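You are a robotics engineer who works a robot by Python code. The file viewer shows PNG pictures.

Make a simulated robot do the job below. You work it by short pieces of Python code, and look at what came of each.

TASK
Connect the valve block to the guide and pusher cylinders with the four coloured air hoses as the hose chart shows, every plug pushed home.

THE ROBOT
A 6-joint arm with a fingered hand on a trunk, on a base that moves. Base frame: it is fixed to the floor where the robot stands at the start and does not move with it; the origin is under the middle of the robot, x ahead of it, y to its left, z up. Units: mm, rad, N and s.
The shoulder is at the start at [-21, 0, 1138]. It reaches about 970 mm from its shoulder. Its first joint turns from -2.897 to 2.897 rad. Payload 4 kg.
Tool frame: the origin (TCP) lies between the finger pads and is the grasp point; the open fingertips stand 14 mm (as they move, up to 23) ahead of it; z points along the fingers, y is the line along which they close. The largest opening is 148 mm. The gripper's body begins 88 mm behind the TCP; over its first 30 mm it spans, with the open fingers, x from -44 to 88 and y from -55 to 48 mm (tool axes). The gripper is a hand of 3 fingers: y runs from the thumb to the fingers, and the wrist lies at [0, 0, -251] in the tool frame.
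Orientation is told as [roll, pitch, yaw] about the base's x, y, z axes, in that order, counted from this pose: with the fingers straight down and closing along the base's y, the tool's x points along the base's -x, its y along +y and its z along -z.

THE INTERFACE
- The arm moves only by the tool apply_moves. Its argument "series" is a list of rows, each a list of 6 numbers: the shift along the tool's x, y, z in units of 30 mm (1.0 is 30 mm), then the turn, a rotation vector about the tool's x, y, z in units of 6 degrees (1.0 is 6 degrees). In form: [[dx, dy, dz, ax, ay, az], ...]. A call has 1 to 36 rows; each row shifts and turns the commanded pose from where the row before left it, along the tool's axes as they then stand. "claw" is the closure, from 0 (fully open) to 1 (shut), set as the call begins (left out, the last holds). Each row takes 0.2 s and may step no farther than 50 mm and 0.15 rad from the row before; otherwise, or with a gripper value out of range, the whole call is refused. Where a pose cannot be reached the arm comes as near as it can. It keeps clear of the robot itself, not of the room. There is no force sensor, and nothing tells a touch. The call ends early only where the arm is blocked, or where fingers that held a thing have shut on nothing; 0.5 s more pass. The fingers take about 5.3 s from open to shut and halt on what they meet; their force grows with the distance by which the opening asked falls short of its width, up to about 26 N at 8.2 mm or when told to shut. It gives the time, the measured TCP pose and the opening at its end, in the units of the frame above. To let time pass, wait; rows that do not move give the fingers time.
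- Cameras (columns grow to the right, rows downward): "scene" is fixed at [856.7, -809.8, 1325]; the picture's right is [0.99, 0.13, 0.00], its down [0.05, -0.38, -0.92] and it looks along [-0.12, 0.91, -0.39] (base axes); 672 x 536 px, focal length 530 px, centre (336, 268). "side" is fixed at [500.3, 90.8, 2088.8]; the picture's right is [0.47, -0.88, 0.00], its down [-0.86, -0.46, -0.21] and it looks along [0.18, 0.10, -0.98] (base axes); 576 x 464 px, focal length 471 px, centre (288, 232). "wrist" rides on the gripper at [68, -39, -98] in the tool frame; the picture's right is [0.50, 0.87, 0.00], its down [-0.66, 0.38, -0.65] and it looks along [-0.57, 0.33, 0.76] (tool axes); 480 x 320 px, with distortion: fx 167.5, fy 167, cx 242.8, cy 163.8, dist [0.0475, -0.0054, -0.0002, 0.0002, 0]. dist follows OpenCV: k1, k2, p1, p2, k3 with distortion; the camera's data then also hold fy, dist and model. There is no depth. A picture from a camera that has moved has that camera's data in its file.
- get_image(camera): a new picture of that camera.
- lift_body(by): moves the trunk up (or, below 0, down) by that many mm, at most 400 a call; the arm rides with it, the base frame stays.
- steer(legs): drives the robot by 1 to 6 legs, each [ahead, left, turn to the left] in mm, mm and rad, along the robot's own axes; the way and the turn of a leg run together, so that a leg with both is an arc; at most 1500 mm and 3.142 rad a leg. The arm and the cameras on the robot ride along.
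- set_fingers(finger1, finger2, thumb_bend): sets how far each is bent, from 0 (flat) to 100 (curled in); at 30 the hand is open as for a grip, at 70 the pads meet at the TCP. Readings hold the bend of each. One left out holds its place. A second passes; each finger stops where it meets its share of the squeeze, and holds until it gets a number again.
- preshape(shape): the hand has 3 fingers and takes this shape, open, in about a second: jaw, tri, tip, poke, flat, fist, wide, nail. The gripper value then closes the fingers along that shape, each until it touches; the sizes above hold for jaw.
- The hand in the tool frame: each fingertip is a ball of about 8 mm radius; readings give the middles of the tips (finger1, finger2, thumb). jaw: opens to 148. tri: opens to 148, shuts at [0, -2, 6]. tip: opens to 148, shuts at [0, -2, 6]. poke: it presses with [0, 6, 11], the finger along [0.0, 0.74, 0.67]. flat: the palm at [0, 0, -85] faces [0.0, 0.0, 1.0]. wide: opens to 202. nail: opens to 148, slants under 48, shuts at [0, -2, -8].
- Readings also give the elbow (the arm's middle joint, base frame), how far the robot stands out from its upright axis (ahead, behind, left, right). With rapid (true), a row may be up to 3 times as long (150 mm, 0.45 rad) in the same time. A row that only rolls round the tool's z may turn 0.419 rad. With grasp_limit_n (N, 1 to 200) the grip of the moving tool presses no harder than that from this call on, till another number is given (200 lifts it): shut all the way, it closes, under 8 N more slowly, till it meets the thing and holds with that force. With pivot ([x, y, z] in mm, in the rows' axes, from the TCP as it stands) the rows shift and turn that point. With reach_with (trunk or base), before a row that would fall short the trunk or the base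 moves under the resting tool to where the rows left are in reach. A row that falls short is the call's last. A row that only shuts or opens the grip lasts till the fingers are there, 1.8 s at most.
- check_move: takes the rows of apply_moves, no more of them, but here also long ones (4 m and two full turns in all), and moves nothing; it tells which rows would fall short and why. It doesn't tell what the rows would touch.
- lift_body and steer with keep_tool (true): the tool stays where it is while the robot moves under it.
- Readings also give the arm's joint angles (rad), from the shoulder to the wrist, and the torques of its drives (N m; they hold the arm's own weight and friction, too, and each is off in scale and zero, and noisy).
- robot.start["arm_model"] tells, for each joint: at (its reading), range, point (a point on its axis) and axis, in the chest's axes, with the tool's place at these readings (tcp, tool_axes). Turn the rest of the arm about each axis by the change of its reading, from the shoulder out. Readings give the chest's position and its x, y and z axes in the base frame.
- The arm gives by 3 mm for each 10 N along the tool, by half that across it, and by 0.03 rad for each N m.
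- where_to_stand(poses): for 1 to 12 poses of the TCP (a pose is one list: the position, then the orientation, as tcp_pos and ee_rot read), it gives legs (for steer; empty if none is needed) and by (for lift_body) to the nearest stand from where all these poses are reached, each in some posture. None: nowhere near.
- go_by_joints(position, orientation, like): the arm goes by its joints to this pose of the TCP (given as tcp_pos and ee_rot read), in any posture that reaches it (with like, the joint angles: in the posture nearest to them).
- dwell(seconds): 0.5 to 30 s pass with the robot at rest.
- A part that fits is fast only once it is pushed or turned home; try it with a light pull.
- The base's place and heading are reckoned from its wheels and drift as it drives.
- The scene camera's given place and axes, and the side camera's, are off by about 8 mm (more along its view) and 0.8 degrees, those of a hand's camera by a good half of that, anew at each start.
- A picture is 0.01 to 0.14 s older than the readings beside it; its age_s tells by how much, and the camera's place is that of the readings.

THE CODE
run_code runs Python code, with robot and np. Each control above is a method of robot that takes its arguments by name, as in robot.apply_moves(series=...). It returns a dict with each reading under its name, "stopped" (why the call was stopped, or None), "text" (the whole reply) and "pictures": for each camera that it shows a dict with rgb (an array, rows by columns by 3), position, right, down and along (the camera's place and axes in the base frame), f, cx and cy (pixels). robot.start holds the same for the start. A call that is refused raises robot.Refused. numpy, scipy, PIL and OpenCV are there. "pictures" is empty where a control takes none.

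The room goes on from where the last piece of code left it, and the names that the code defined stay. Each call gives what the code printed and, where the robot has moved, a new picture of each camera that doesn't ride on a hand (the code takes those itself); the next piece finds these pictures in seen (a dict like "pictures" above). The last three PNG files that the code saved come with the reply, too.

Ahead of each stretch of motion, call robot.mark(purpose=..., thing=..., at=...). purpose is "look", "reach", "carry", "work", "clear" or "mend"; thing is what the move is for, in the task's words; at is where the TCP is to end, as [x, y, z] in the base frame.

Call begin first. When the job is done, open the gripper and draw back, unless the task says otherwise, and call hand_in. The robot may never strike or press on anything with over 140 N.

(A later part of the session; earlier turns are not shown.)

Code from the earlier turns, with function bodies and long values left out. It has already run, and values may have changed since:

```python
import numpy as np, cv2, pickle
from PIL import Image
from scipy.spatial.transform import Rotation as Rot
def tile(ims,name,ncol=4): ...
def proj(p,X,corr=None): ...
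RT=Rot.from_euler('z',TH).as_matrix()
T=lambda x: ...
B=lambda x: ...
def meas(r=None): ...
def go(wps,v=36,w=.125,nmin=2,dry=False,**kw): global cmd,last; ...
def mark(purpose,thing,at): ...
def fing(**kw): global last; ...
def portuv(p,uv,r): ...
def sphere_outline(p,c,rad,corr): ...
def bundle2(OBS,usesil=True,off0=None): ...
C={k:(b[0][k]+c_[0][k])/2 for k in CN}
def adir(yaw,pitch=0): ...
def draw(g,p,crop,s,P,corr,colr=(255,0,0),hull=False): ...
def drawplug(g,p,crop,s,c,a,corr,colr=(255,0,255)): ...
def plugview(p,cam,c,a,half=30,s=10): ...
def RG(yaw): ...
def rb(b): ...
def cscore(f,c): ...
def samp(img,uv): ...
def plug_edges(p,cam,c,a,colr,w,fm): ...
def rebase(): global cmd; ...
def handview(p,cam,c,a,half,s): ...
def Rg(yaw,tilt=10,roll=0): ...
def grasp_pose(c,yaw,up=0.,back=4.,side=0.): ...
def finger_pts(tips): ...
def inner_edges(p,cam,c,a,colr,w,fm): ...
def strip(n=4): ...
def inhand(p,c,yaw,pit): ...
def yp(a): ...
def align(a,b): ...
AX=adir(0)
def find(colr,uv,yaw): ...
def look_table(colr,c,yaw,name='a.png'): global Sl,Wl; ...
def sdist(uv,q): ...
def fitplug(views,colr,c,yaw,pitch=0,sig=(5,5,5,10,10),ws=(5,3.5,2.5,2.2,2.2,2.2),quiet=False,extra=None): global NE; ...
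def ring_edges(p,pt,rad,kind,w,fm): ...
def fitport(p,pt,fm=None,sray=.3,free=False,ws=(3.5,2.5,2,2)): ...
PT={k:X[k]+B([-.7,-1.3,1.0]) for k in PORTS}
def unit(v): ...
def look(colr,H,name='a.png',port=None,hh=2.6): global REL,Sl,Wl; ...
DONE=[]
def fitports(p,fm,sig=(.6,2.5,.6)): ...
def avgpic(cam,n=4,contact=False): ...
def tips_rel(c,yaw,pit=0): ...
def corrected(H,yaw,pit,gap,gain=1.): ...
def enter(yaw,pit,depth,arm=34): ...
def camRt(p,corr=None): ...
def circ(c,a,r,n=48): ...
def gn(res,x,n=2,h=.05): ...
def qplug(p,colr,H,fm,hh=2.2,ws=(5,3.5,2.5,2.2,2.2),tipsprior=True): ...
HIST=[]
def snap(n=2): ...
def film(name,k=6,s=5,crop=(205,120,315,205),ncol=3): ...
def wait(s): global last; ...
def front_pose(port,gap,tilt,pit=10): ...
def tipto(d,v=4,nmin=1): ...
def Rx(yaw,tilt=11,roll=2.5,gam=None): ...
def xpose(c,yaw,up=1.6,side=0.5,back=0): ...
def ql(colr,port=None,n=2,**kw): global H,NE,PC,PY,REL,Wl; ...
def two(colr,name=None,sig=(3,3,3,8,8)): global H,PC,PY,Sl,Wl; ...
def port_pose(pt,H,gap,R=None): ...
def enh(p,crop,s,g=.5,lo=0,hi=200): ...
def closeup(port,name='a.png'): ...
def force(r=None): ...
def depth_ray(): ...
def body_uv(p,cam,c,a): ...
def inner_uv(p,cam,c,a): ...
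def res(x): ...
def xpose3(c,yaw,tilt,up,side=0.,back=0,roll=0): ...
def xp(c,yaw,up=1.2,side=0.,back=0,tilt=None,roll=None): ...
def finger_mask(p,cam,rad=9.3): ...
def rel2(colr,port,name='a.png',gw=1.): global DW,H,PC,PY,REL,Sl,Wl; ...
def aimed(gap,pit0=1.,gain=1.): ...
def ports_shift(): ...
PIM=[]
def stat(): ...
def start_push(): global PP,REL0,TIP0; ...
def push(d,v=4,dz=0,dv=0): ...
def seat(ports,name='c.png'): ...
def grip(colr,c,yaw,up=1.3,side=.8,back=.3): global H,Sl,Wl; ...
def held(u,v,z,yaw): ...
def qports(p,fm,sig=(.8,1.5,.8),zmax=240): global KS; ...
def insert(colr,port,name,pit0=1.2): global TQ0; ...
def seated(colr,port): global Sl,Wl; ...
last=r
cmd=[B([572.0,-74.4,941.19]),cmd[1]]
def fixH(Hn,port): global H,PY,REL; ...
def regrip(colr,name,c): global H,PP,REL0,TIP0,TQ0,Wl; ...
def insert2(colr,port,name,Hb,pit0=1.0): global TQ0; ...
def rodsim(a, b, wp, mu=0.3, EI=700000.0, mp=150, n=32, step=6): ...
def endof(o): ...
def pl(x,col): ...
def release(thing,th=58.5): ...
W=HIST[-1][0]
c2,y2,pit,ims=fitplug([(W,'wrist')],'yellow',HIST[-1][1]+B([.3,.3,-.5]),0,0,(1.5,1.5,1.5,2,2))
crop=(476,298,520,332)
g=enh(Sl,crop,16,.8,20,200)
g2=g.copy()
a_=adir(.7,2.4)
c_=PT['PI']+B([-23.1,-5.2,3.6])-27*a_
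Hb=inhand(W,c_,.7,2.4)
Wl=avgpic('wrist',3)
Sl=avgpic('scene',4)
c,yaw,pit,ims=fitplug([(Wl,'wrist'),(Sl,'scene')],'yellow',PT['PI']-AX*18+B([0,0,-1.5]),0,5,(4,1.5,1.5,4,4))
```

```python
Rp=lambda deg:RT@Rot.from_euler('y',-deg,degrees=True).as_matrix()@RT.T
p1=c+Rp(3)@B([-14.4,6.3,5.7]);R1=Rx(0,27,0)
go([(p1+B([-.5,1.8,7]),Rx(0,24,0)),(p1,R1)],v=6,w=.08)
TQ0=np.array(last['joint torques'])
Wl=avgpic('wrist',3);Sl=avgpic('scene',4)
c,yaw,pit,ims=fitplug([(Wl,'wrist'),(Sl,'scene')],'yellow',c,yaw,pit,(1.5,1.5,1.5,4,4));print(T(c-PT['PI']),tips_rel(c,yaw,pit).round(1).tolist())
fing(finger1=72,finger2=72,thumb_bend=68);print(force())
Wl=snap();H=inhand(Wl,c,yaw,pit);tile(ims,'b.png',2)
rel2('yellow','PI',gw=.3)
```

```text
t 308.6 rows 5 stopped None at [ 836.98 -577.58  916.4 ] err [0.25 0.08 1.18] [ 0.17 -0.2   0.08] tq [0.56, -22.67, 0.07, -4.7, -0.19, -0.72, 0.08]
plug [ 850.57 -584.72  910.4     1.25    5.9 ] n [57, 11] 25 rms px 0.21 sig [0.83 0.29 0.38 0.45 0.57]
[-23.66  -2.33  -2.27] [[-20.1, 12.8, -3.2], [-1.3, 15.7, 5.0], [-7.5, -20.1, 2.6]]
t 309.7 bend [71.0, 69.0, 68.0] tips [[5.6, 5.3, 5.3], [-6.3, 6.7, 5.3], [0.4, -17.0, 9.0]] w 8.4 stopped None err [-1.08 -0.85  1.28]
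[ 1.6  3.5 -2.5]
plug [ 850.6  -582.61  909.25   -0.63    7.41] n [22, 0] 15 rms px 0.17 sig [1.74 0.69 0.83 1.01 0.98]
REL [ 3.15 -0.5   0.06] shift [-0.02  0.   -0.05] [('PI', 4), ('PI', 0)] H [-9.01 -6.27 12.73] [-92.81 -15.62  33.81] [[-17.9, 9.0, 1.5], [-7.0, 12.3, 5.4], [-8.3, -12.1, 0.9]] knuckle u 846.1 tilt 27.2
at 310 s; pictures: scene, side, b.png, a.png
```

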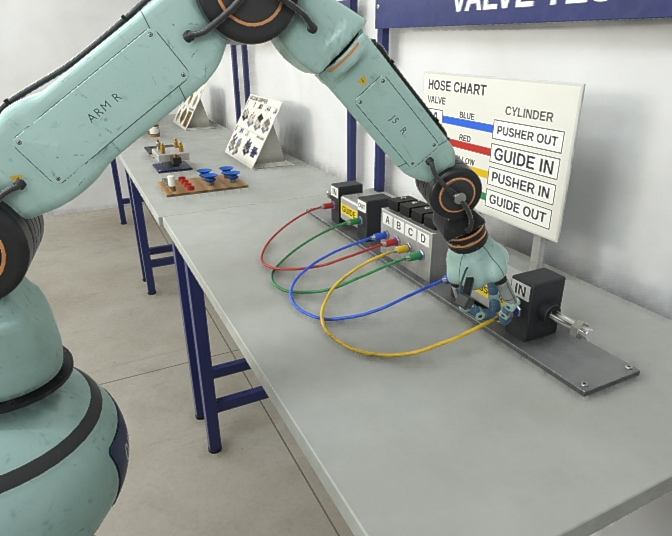

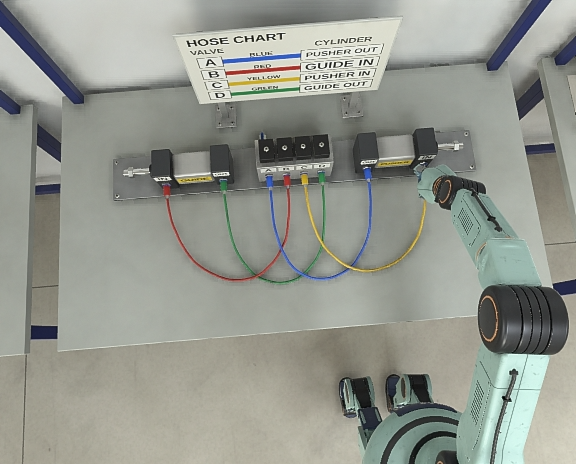

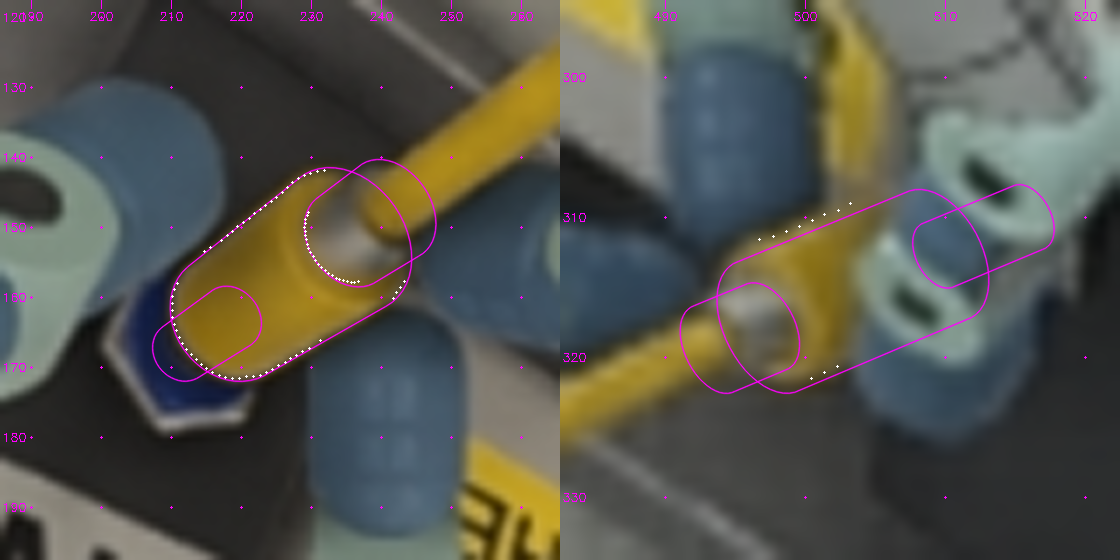

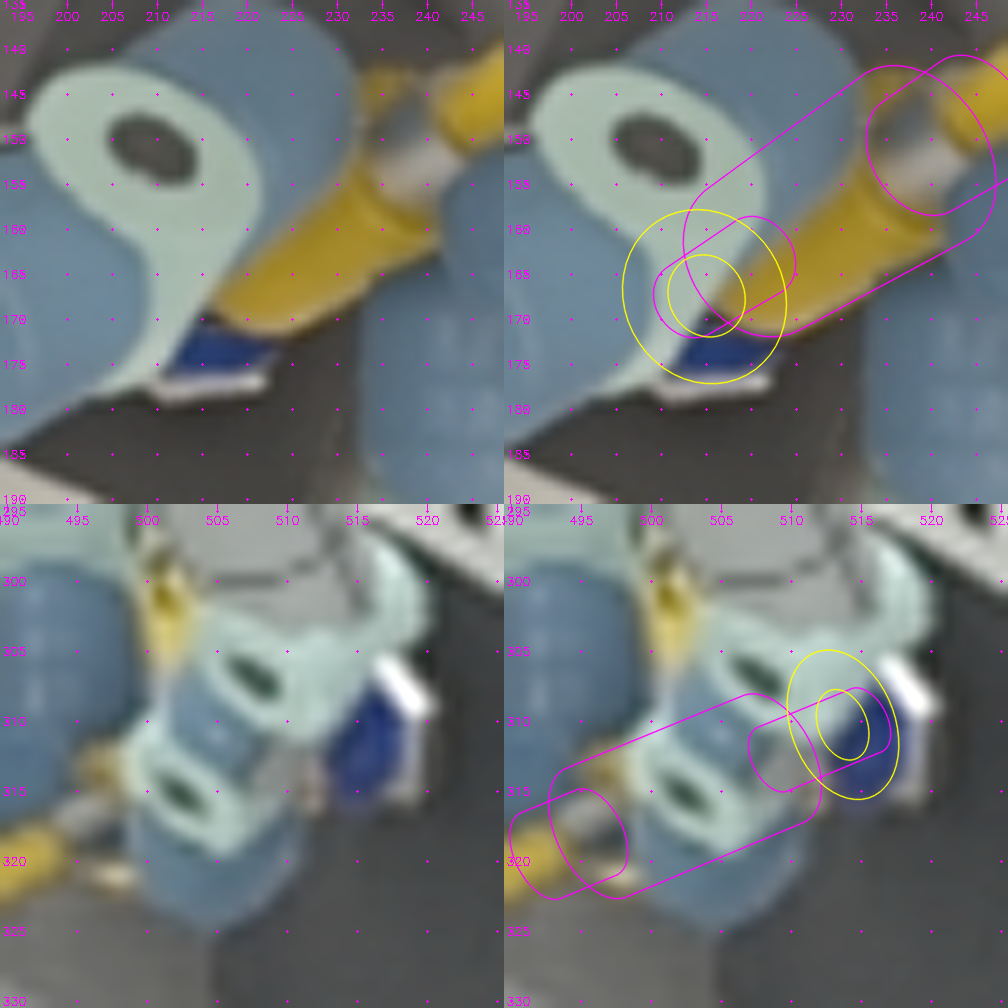

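```python
piv=PC+25*adir(*PY);dR=Rp(-7)
PP=(piv+dR@(cmd[0]-piv)+B([0,-1,.6]),dR@cmd[1]);P,R=meas();TIP0=P+R@(H[0]+27*H[1]);REL0=REL.copy();PIM.clear()
mark('work','press yellow hose plug home in PUSHER IN',PP[0]+B([12,0,0]))
go([PP,(PP[0]+B([10,0,0]),PP[1])],v=5,w=.05);F,d=stat()
if F<20 and abs(force()[2])<9: F,d=push(19.5,v=6)
tile(PIM,'a.png',2)
```

```text
t 311.6 rows 7 stopped None at [ 842.97 -577.19  919.6 ] err [-4.39  1.46 -0.9 ] [-0.08  0.43 -0.28] tq [-0.36, -25.38, 0.35, -8.43, 0.21, -3.63, -0.26]
   F [12.1  0.4 -2. ] tip [ 9.6  0.7 -2.3] knuckle 859.4 [70.0, 71.0, 65.0]
t 312.9 rows 4 stopped None at [ 848.19 -577.97  920.3 ] err [-8.67  0.68 -0.2 ] [ 0.06  0.92 -0.43] tq [-1.12, -27.64, 0.17, -12.19, 0.43, -6.99, -0.38]
   F [26.4 -0.1 -5.7] tip [14.8 -0.2 -2. ] knuckle 865.1 [70.0, 71.0, 65.0]
at 313 s; pictures: scene, side, a.png
```

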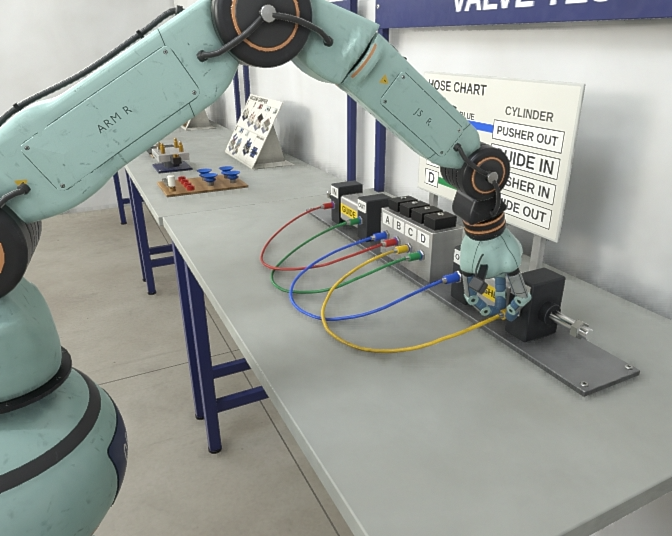

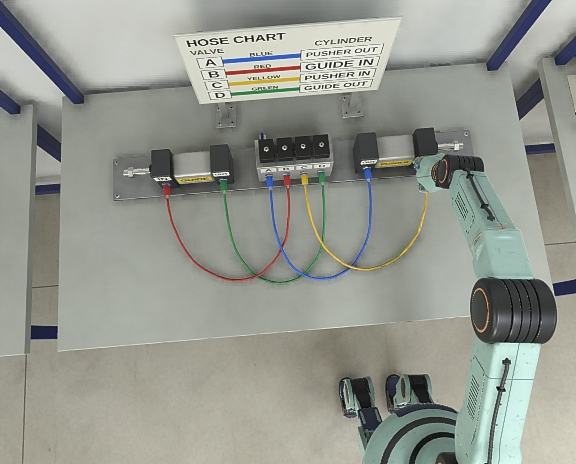

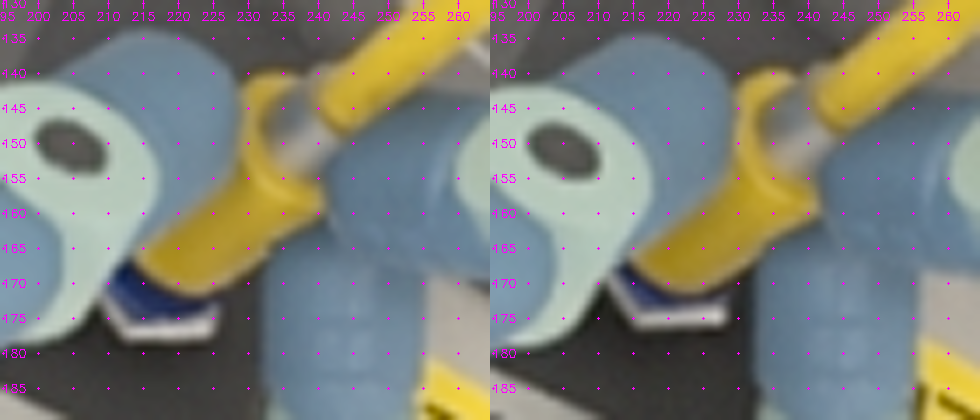

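```python
mark('work','light pull on yellow hose plug in PUSHER IN',PP[0]+B([5.5,0,0]))
F,d=push(5.5,v=6)
tile(PIM[-2:],'a.png',2)
```

```text
t 314.2 rows 5 stopped None at [ 847.11 -578.71  922.8 ] err [ 4.25 -0.05  2.3 ] [-0.15 -0.46  0.04] tq [0.4, -19.1, 0.26, -0.79, 0.05, 2.87, 0.11]
   F [-14.    2.5   2.8] tip [13.9 -0.6  1.5] knuckle 864.2 [70.0, 68.0, 69.0]
at 314 s; pictures: scene, side, a.png
```

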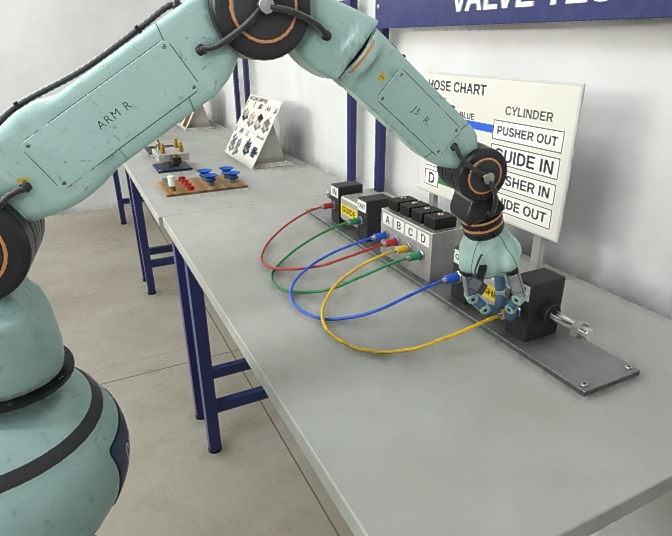

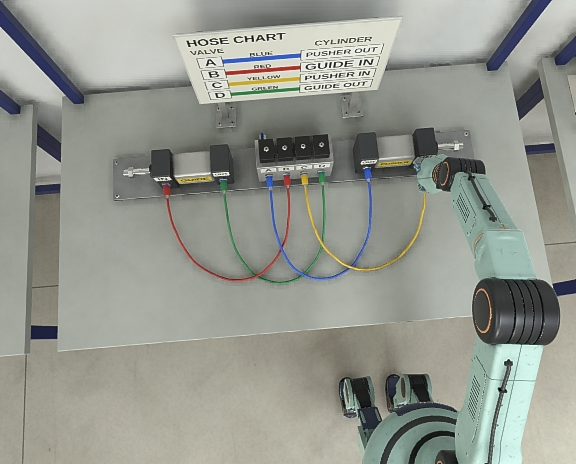

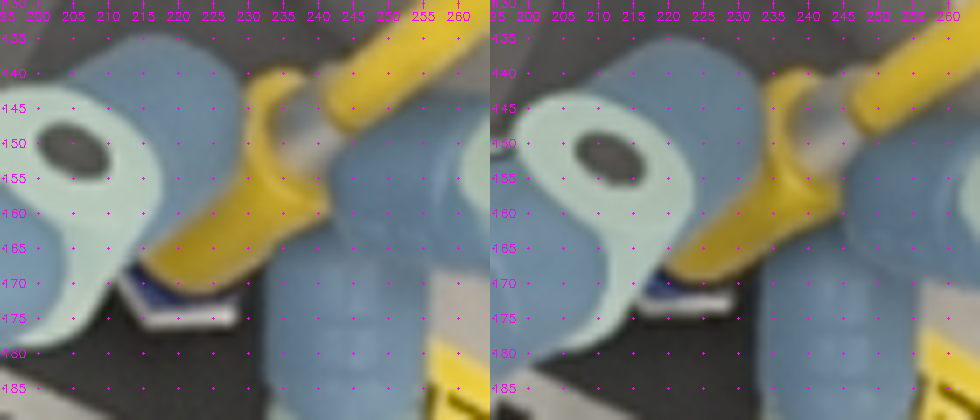

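```python
release('yellow hose plug in PUSHER IN',56);DONE.append('PI')
ims0=seated('yellow','PI');tile(ims0,'b.png',2)
seat(['GI','GO','A','B','C','D','PO','PI'])
```

```text
t 315.4 bend [68.0, 69.0, 55.0] tips [[8.0, 9.2, 7.0], [-5.8, 7.6, 7.0], [-0.3, -39.9, 6.8]] w 34.0 stopped None err [-0.05  0.13  1.1 ]
t 316.7 rows 5 stopped None at [ 827.36 -572.01  950.9 ] err [0.5  1.65 0.4 ] [ 0.05 -0.02 -0.15] tq [-0.12, -21.63, 0.13, -5.35, -0.1, -0.38, 0.01]
plug [ 859.53 -582.84  912.45    1.39    1.58] n [53, 26] 26 rms px 0.17 sig [0.53 0.19 0.4  0.58 0.72]
SEAT [-14.7   -0.44  -0.23]
at 317 s; pictures: scene, side, b.png, c.png
```

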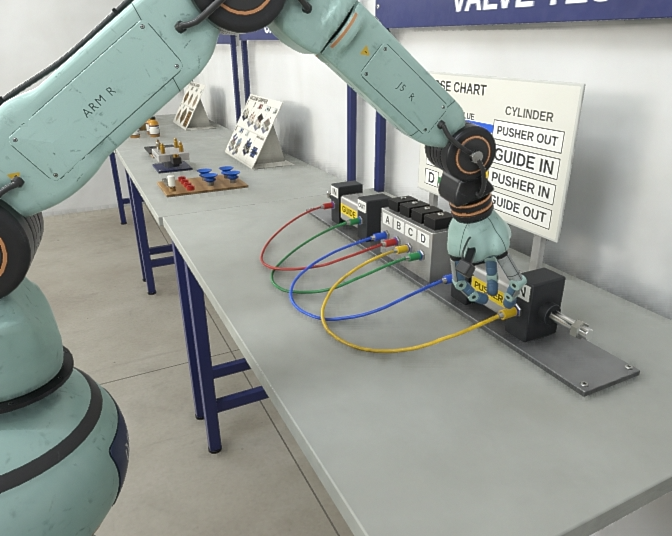

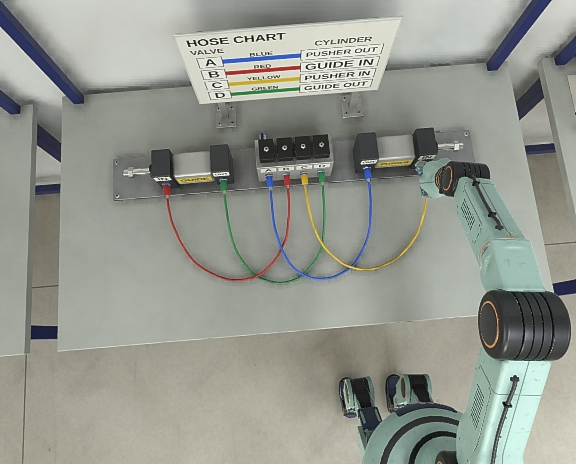

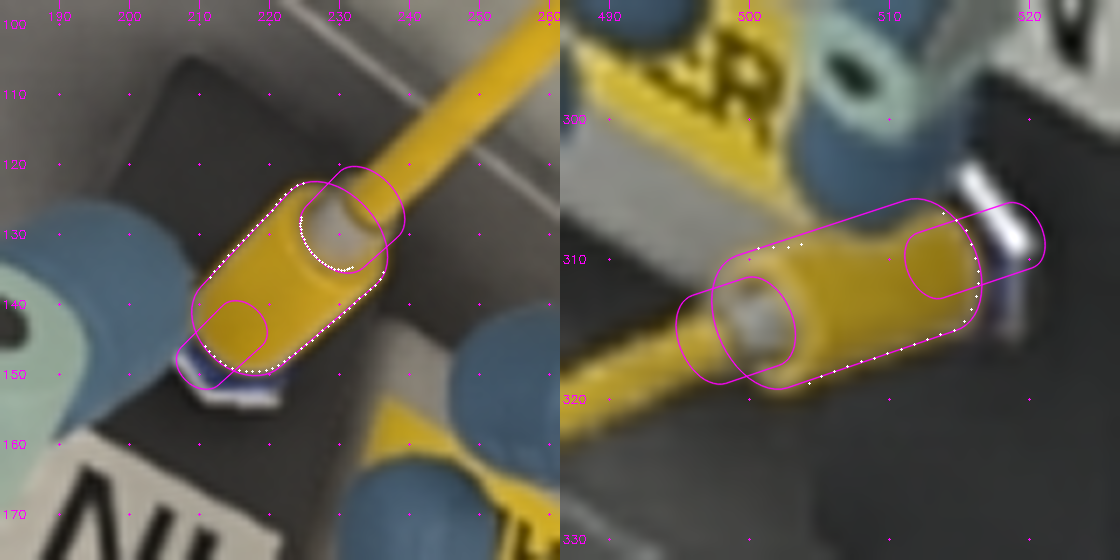

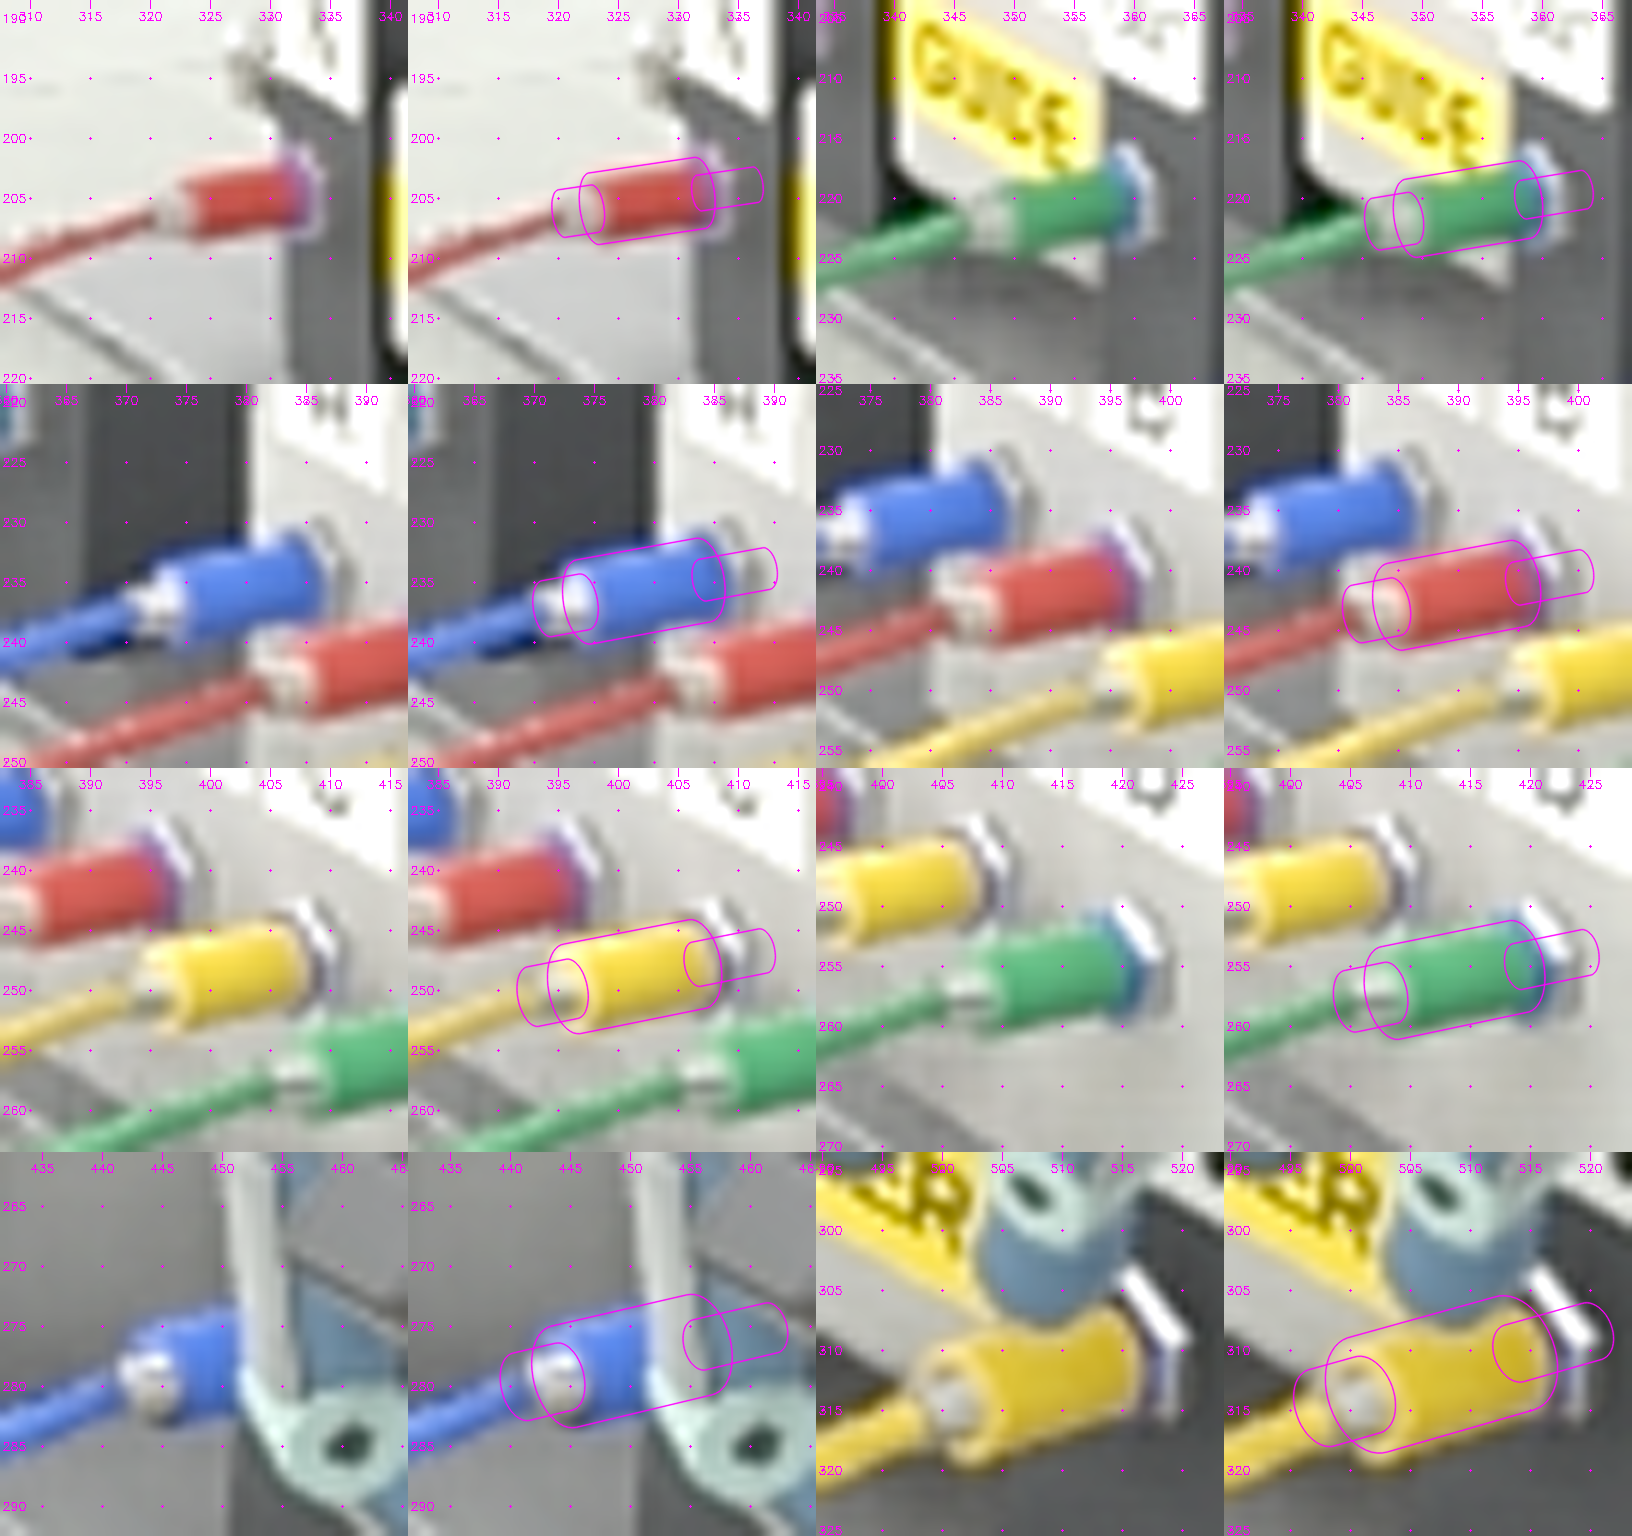

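```python
from scipy.ndimage import gaussian_filter
from scipy.optimize import minimize
S1=avgpic('scene',16);S0=robot.start['pictures']['scene'];W1=avgpic('wrist',8)
def cmap(img,colr):
    f=img.astype(float)+1;r_,g_,b_=f[...,0],f[...,1],f[...,2];s_=f.sum(-1)
    return {'yellow':(np.minimum(r_,g_)-b_),'blue':b_-np.maximum(r_,g_),'red':r_-np.maximum(g_,b_),'green':g_-np.maximum(r_,b_)}[colr]/s_
def rend(p,cam,crop,shapes,ss=8,sg=.8):
    m=np.zeros(((crop[3]-crop[1])*ss,(crop[2]-crop[0])*ss),np.uint8)
    for pts,val in shapes:
        uv_=(proj(p,pts,C[cam])-crop[:2]+.5)*ss-.5
        cv2.fillConvexPoly(m,cv2.convexHull((uv_*16).round().astype(np.int32)),val,cv2.LINE_AA,4)
    return gaussian_filter(cv2.resize(m.astype(np.float32),None,fx=1/ss,fy=1/ss,interpolation=cv2.INTER_AREA),sg)
cyl=lambda c_,a_,s0,s1,r_:np.r_[circ(c_+a_*s0,a_,r_),circ(c_+a_*s1,a_,r_)]
def ncc(a,b):a=a-a.mean();b=b-b.mean();return (a*b).sum()/np.sqrt((a*a).sum()*(b*b).sum())
def seatfit(k,colr,S1):
    u_,v_=proj(S0,PT[k],C['scene']).round().astype(int);sc=np.ptp(proj(S0,circ(PT[k],AX,8.9),C['scene'])[:,1])/17.8;h=int(12*sc)
    crop=np.array([u_-h,v_-h,u_+h+1,v_+h+1]);m=np.clip(cmap(S0['rgb'][crop[1]:crop[3],crop[0]:crop[2]],'blue'),0,.2)
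    r=minimize(lambda x:-ncc(m,rend(S0,'scene',crop,[(cyl(PT[k]+B([x[0],0,x[1]]),AX,0,1.5,8.9),255)])),[0,0],method='Nelder-Mead',options=dict(initial_simplex=[[0,0],[1,0],[0,1]],xatol=.02))
    u_,v_=proj(S1,PT[k]-AX*13,C['scene']).round().astype(int);crop=np.array([u_-int(19*sc),v_-int(14*sc),u_+int(22*sc),v_+int(14*sc)]);m=cmap(S1['rgb'][crop[1]:crop[3],crop[0]:crop[2]],colr);m=np.clip(m,0,np.percentile(m,80))
    def sh(x):
        c_=PT[k]+B([x[0]-13,0,x[1]]);return [(cyl(c_,AX,-13,13,8),255),(cyl(c_,AX,-19,-13,4.7),0),(cyl(c_,AX,-50,-19,3.2),255)]
    r2=minimize(lambda x:-ncc(m,rend(S1,'scene',crop,sh(x))),[0,0],method='Nelder-Mead',options=dict(initial_simplex=[[0,0],[1,0],[0,1]],xatol=.02))
    print(k,'ring',r.x.round(2),round(-r.fun,3),'plug',r2.x.round(2),round(-r2.fun,3),'plug-ring',(r2.x-r.x).round(2))
for k,cl in(('GI','red'),('GO','green'),('B','red'),('C','yellow'),('D','green'),('PI','yellow')):seatfit(k,cl,S1)
tile([enh(S1,(494,298,526,324),20,.6,10,170),enh(S0,(494,298,526,324),20,.6,10,170),enh(W1,(200,135,232,161),20,.6,10,200)],'a.png',2)
```

```text
GI ring [ 0.38 -1.43] 0.984 plug [-1.64 -0.19] 0.964 plug-ring [-2.02  1.23]
GO ring [ 0.63 -1.04] 0.96 plug [-2.75 -0.52] 0.925 plug-ring [-3.37  0.52]
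B ring [-0.12 -0.57] 0.987 plug [-1.54 -0.4 ] 0.958 plug-ring [-1.42  0.18]
C ring [-0.33 -0.58] 0.991 plug [-2.14  0.24] 0.977 plug-ring [-1.81  0.82]
D ring [-0.56 -0.56] 0.982 plug [-3.04  0.2 ] 0.955 plug-ring [-2.47  0.76]
PI ring [-1.29 -0.76] 0.911 plug [-1.07 -2.03] 0.89 plug-ring [ 0.22 -1.27]
at 317 s; pictures: a.png
```

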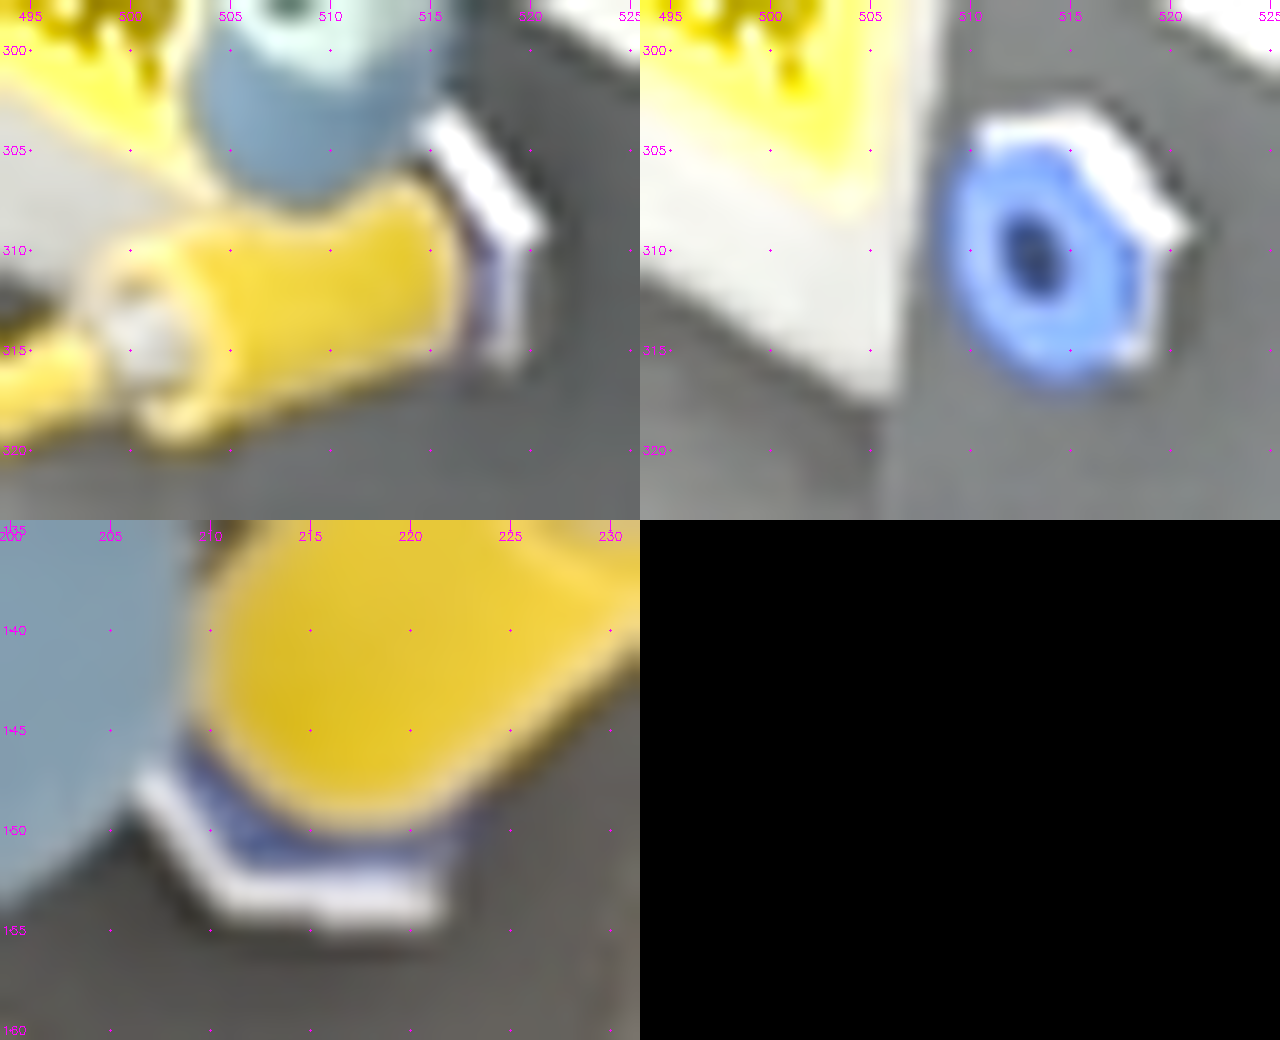

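```python
pe=B([640,-640,1110])
mark('clear','hoses and cylinders',pe)
go([(cmd[0]+B([-60,-8,50]),cmd[1]),(pe,Rx(0,14,0))],v=30,claw=0)
wait(2.5)
print(last['grip_width'],last['bend'])
seat(['GI','GO','A','B','C','D','PO','PI'])
S1=avgpic('scene',12);pd=avgpic('side',8)
for k,cl in(('C','yellow'),('PI','yellow')):seatfit(k,cl,S1)
Image.fromarray(S1['rgb'][60:380,250:620]).resize((1480,1280),Image.LANCZOS).save('a.png')
Image.fromarray(pd['rgb'][10:300,130:460]).resize((1320,1160),Image.LANCZOS).save('b.png')
```

```text
t 319.3 rows 11 stopped None at [ 640.11 -638.62 1110.  ] err [ 0.11  1.38 -0.  ] [ 0.13 -0.14 -0.13] tq [0.03, -12.6, 0.17, -5.66, -0.03, -0.21, 0.03]
147.4 [30.0, 30.0, 30.0]
C ring [-0.33 -0.58] 0.991 plug [-2.2   0.22] 0.977 plug-ring [-1.87  0.79]
PI ring [-1.29 -0.76] 0.911 plug [-1.52 -1.25] 0.847 plug-ring [-0.23 -0.49]
at 322 s; pictures: scene, side, c.png, a.png, b.png
```

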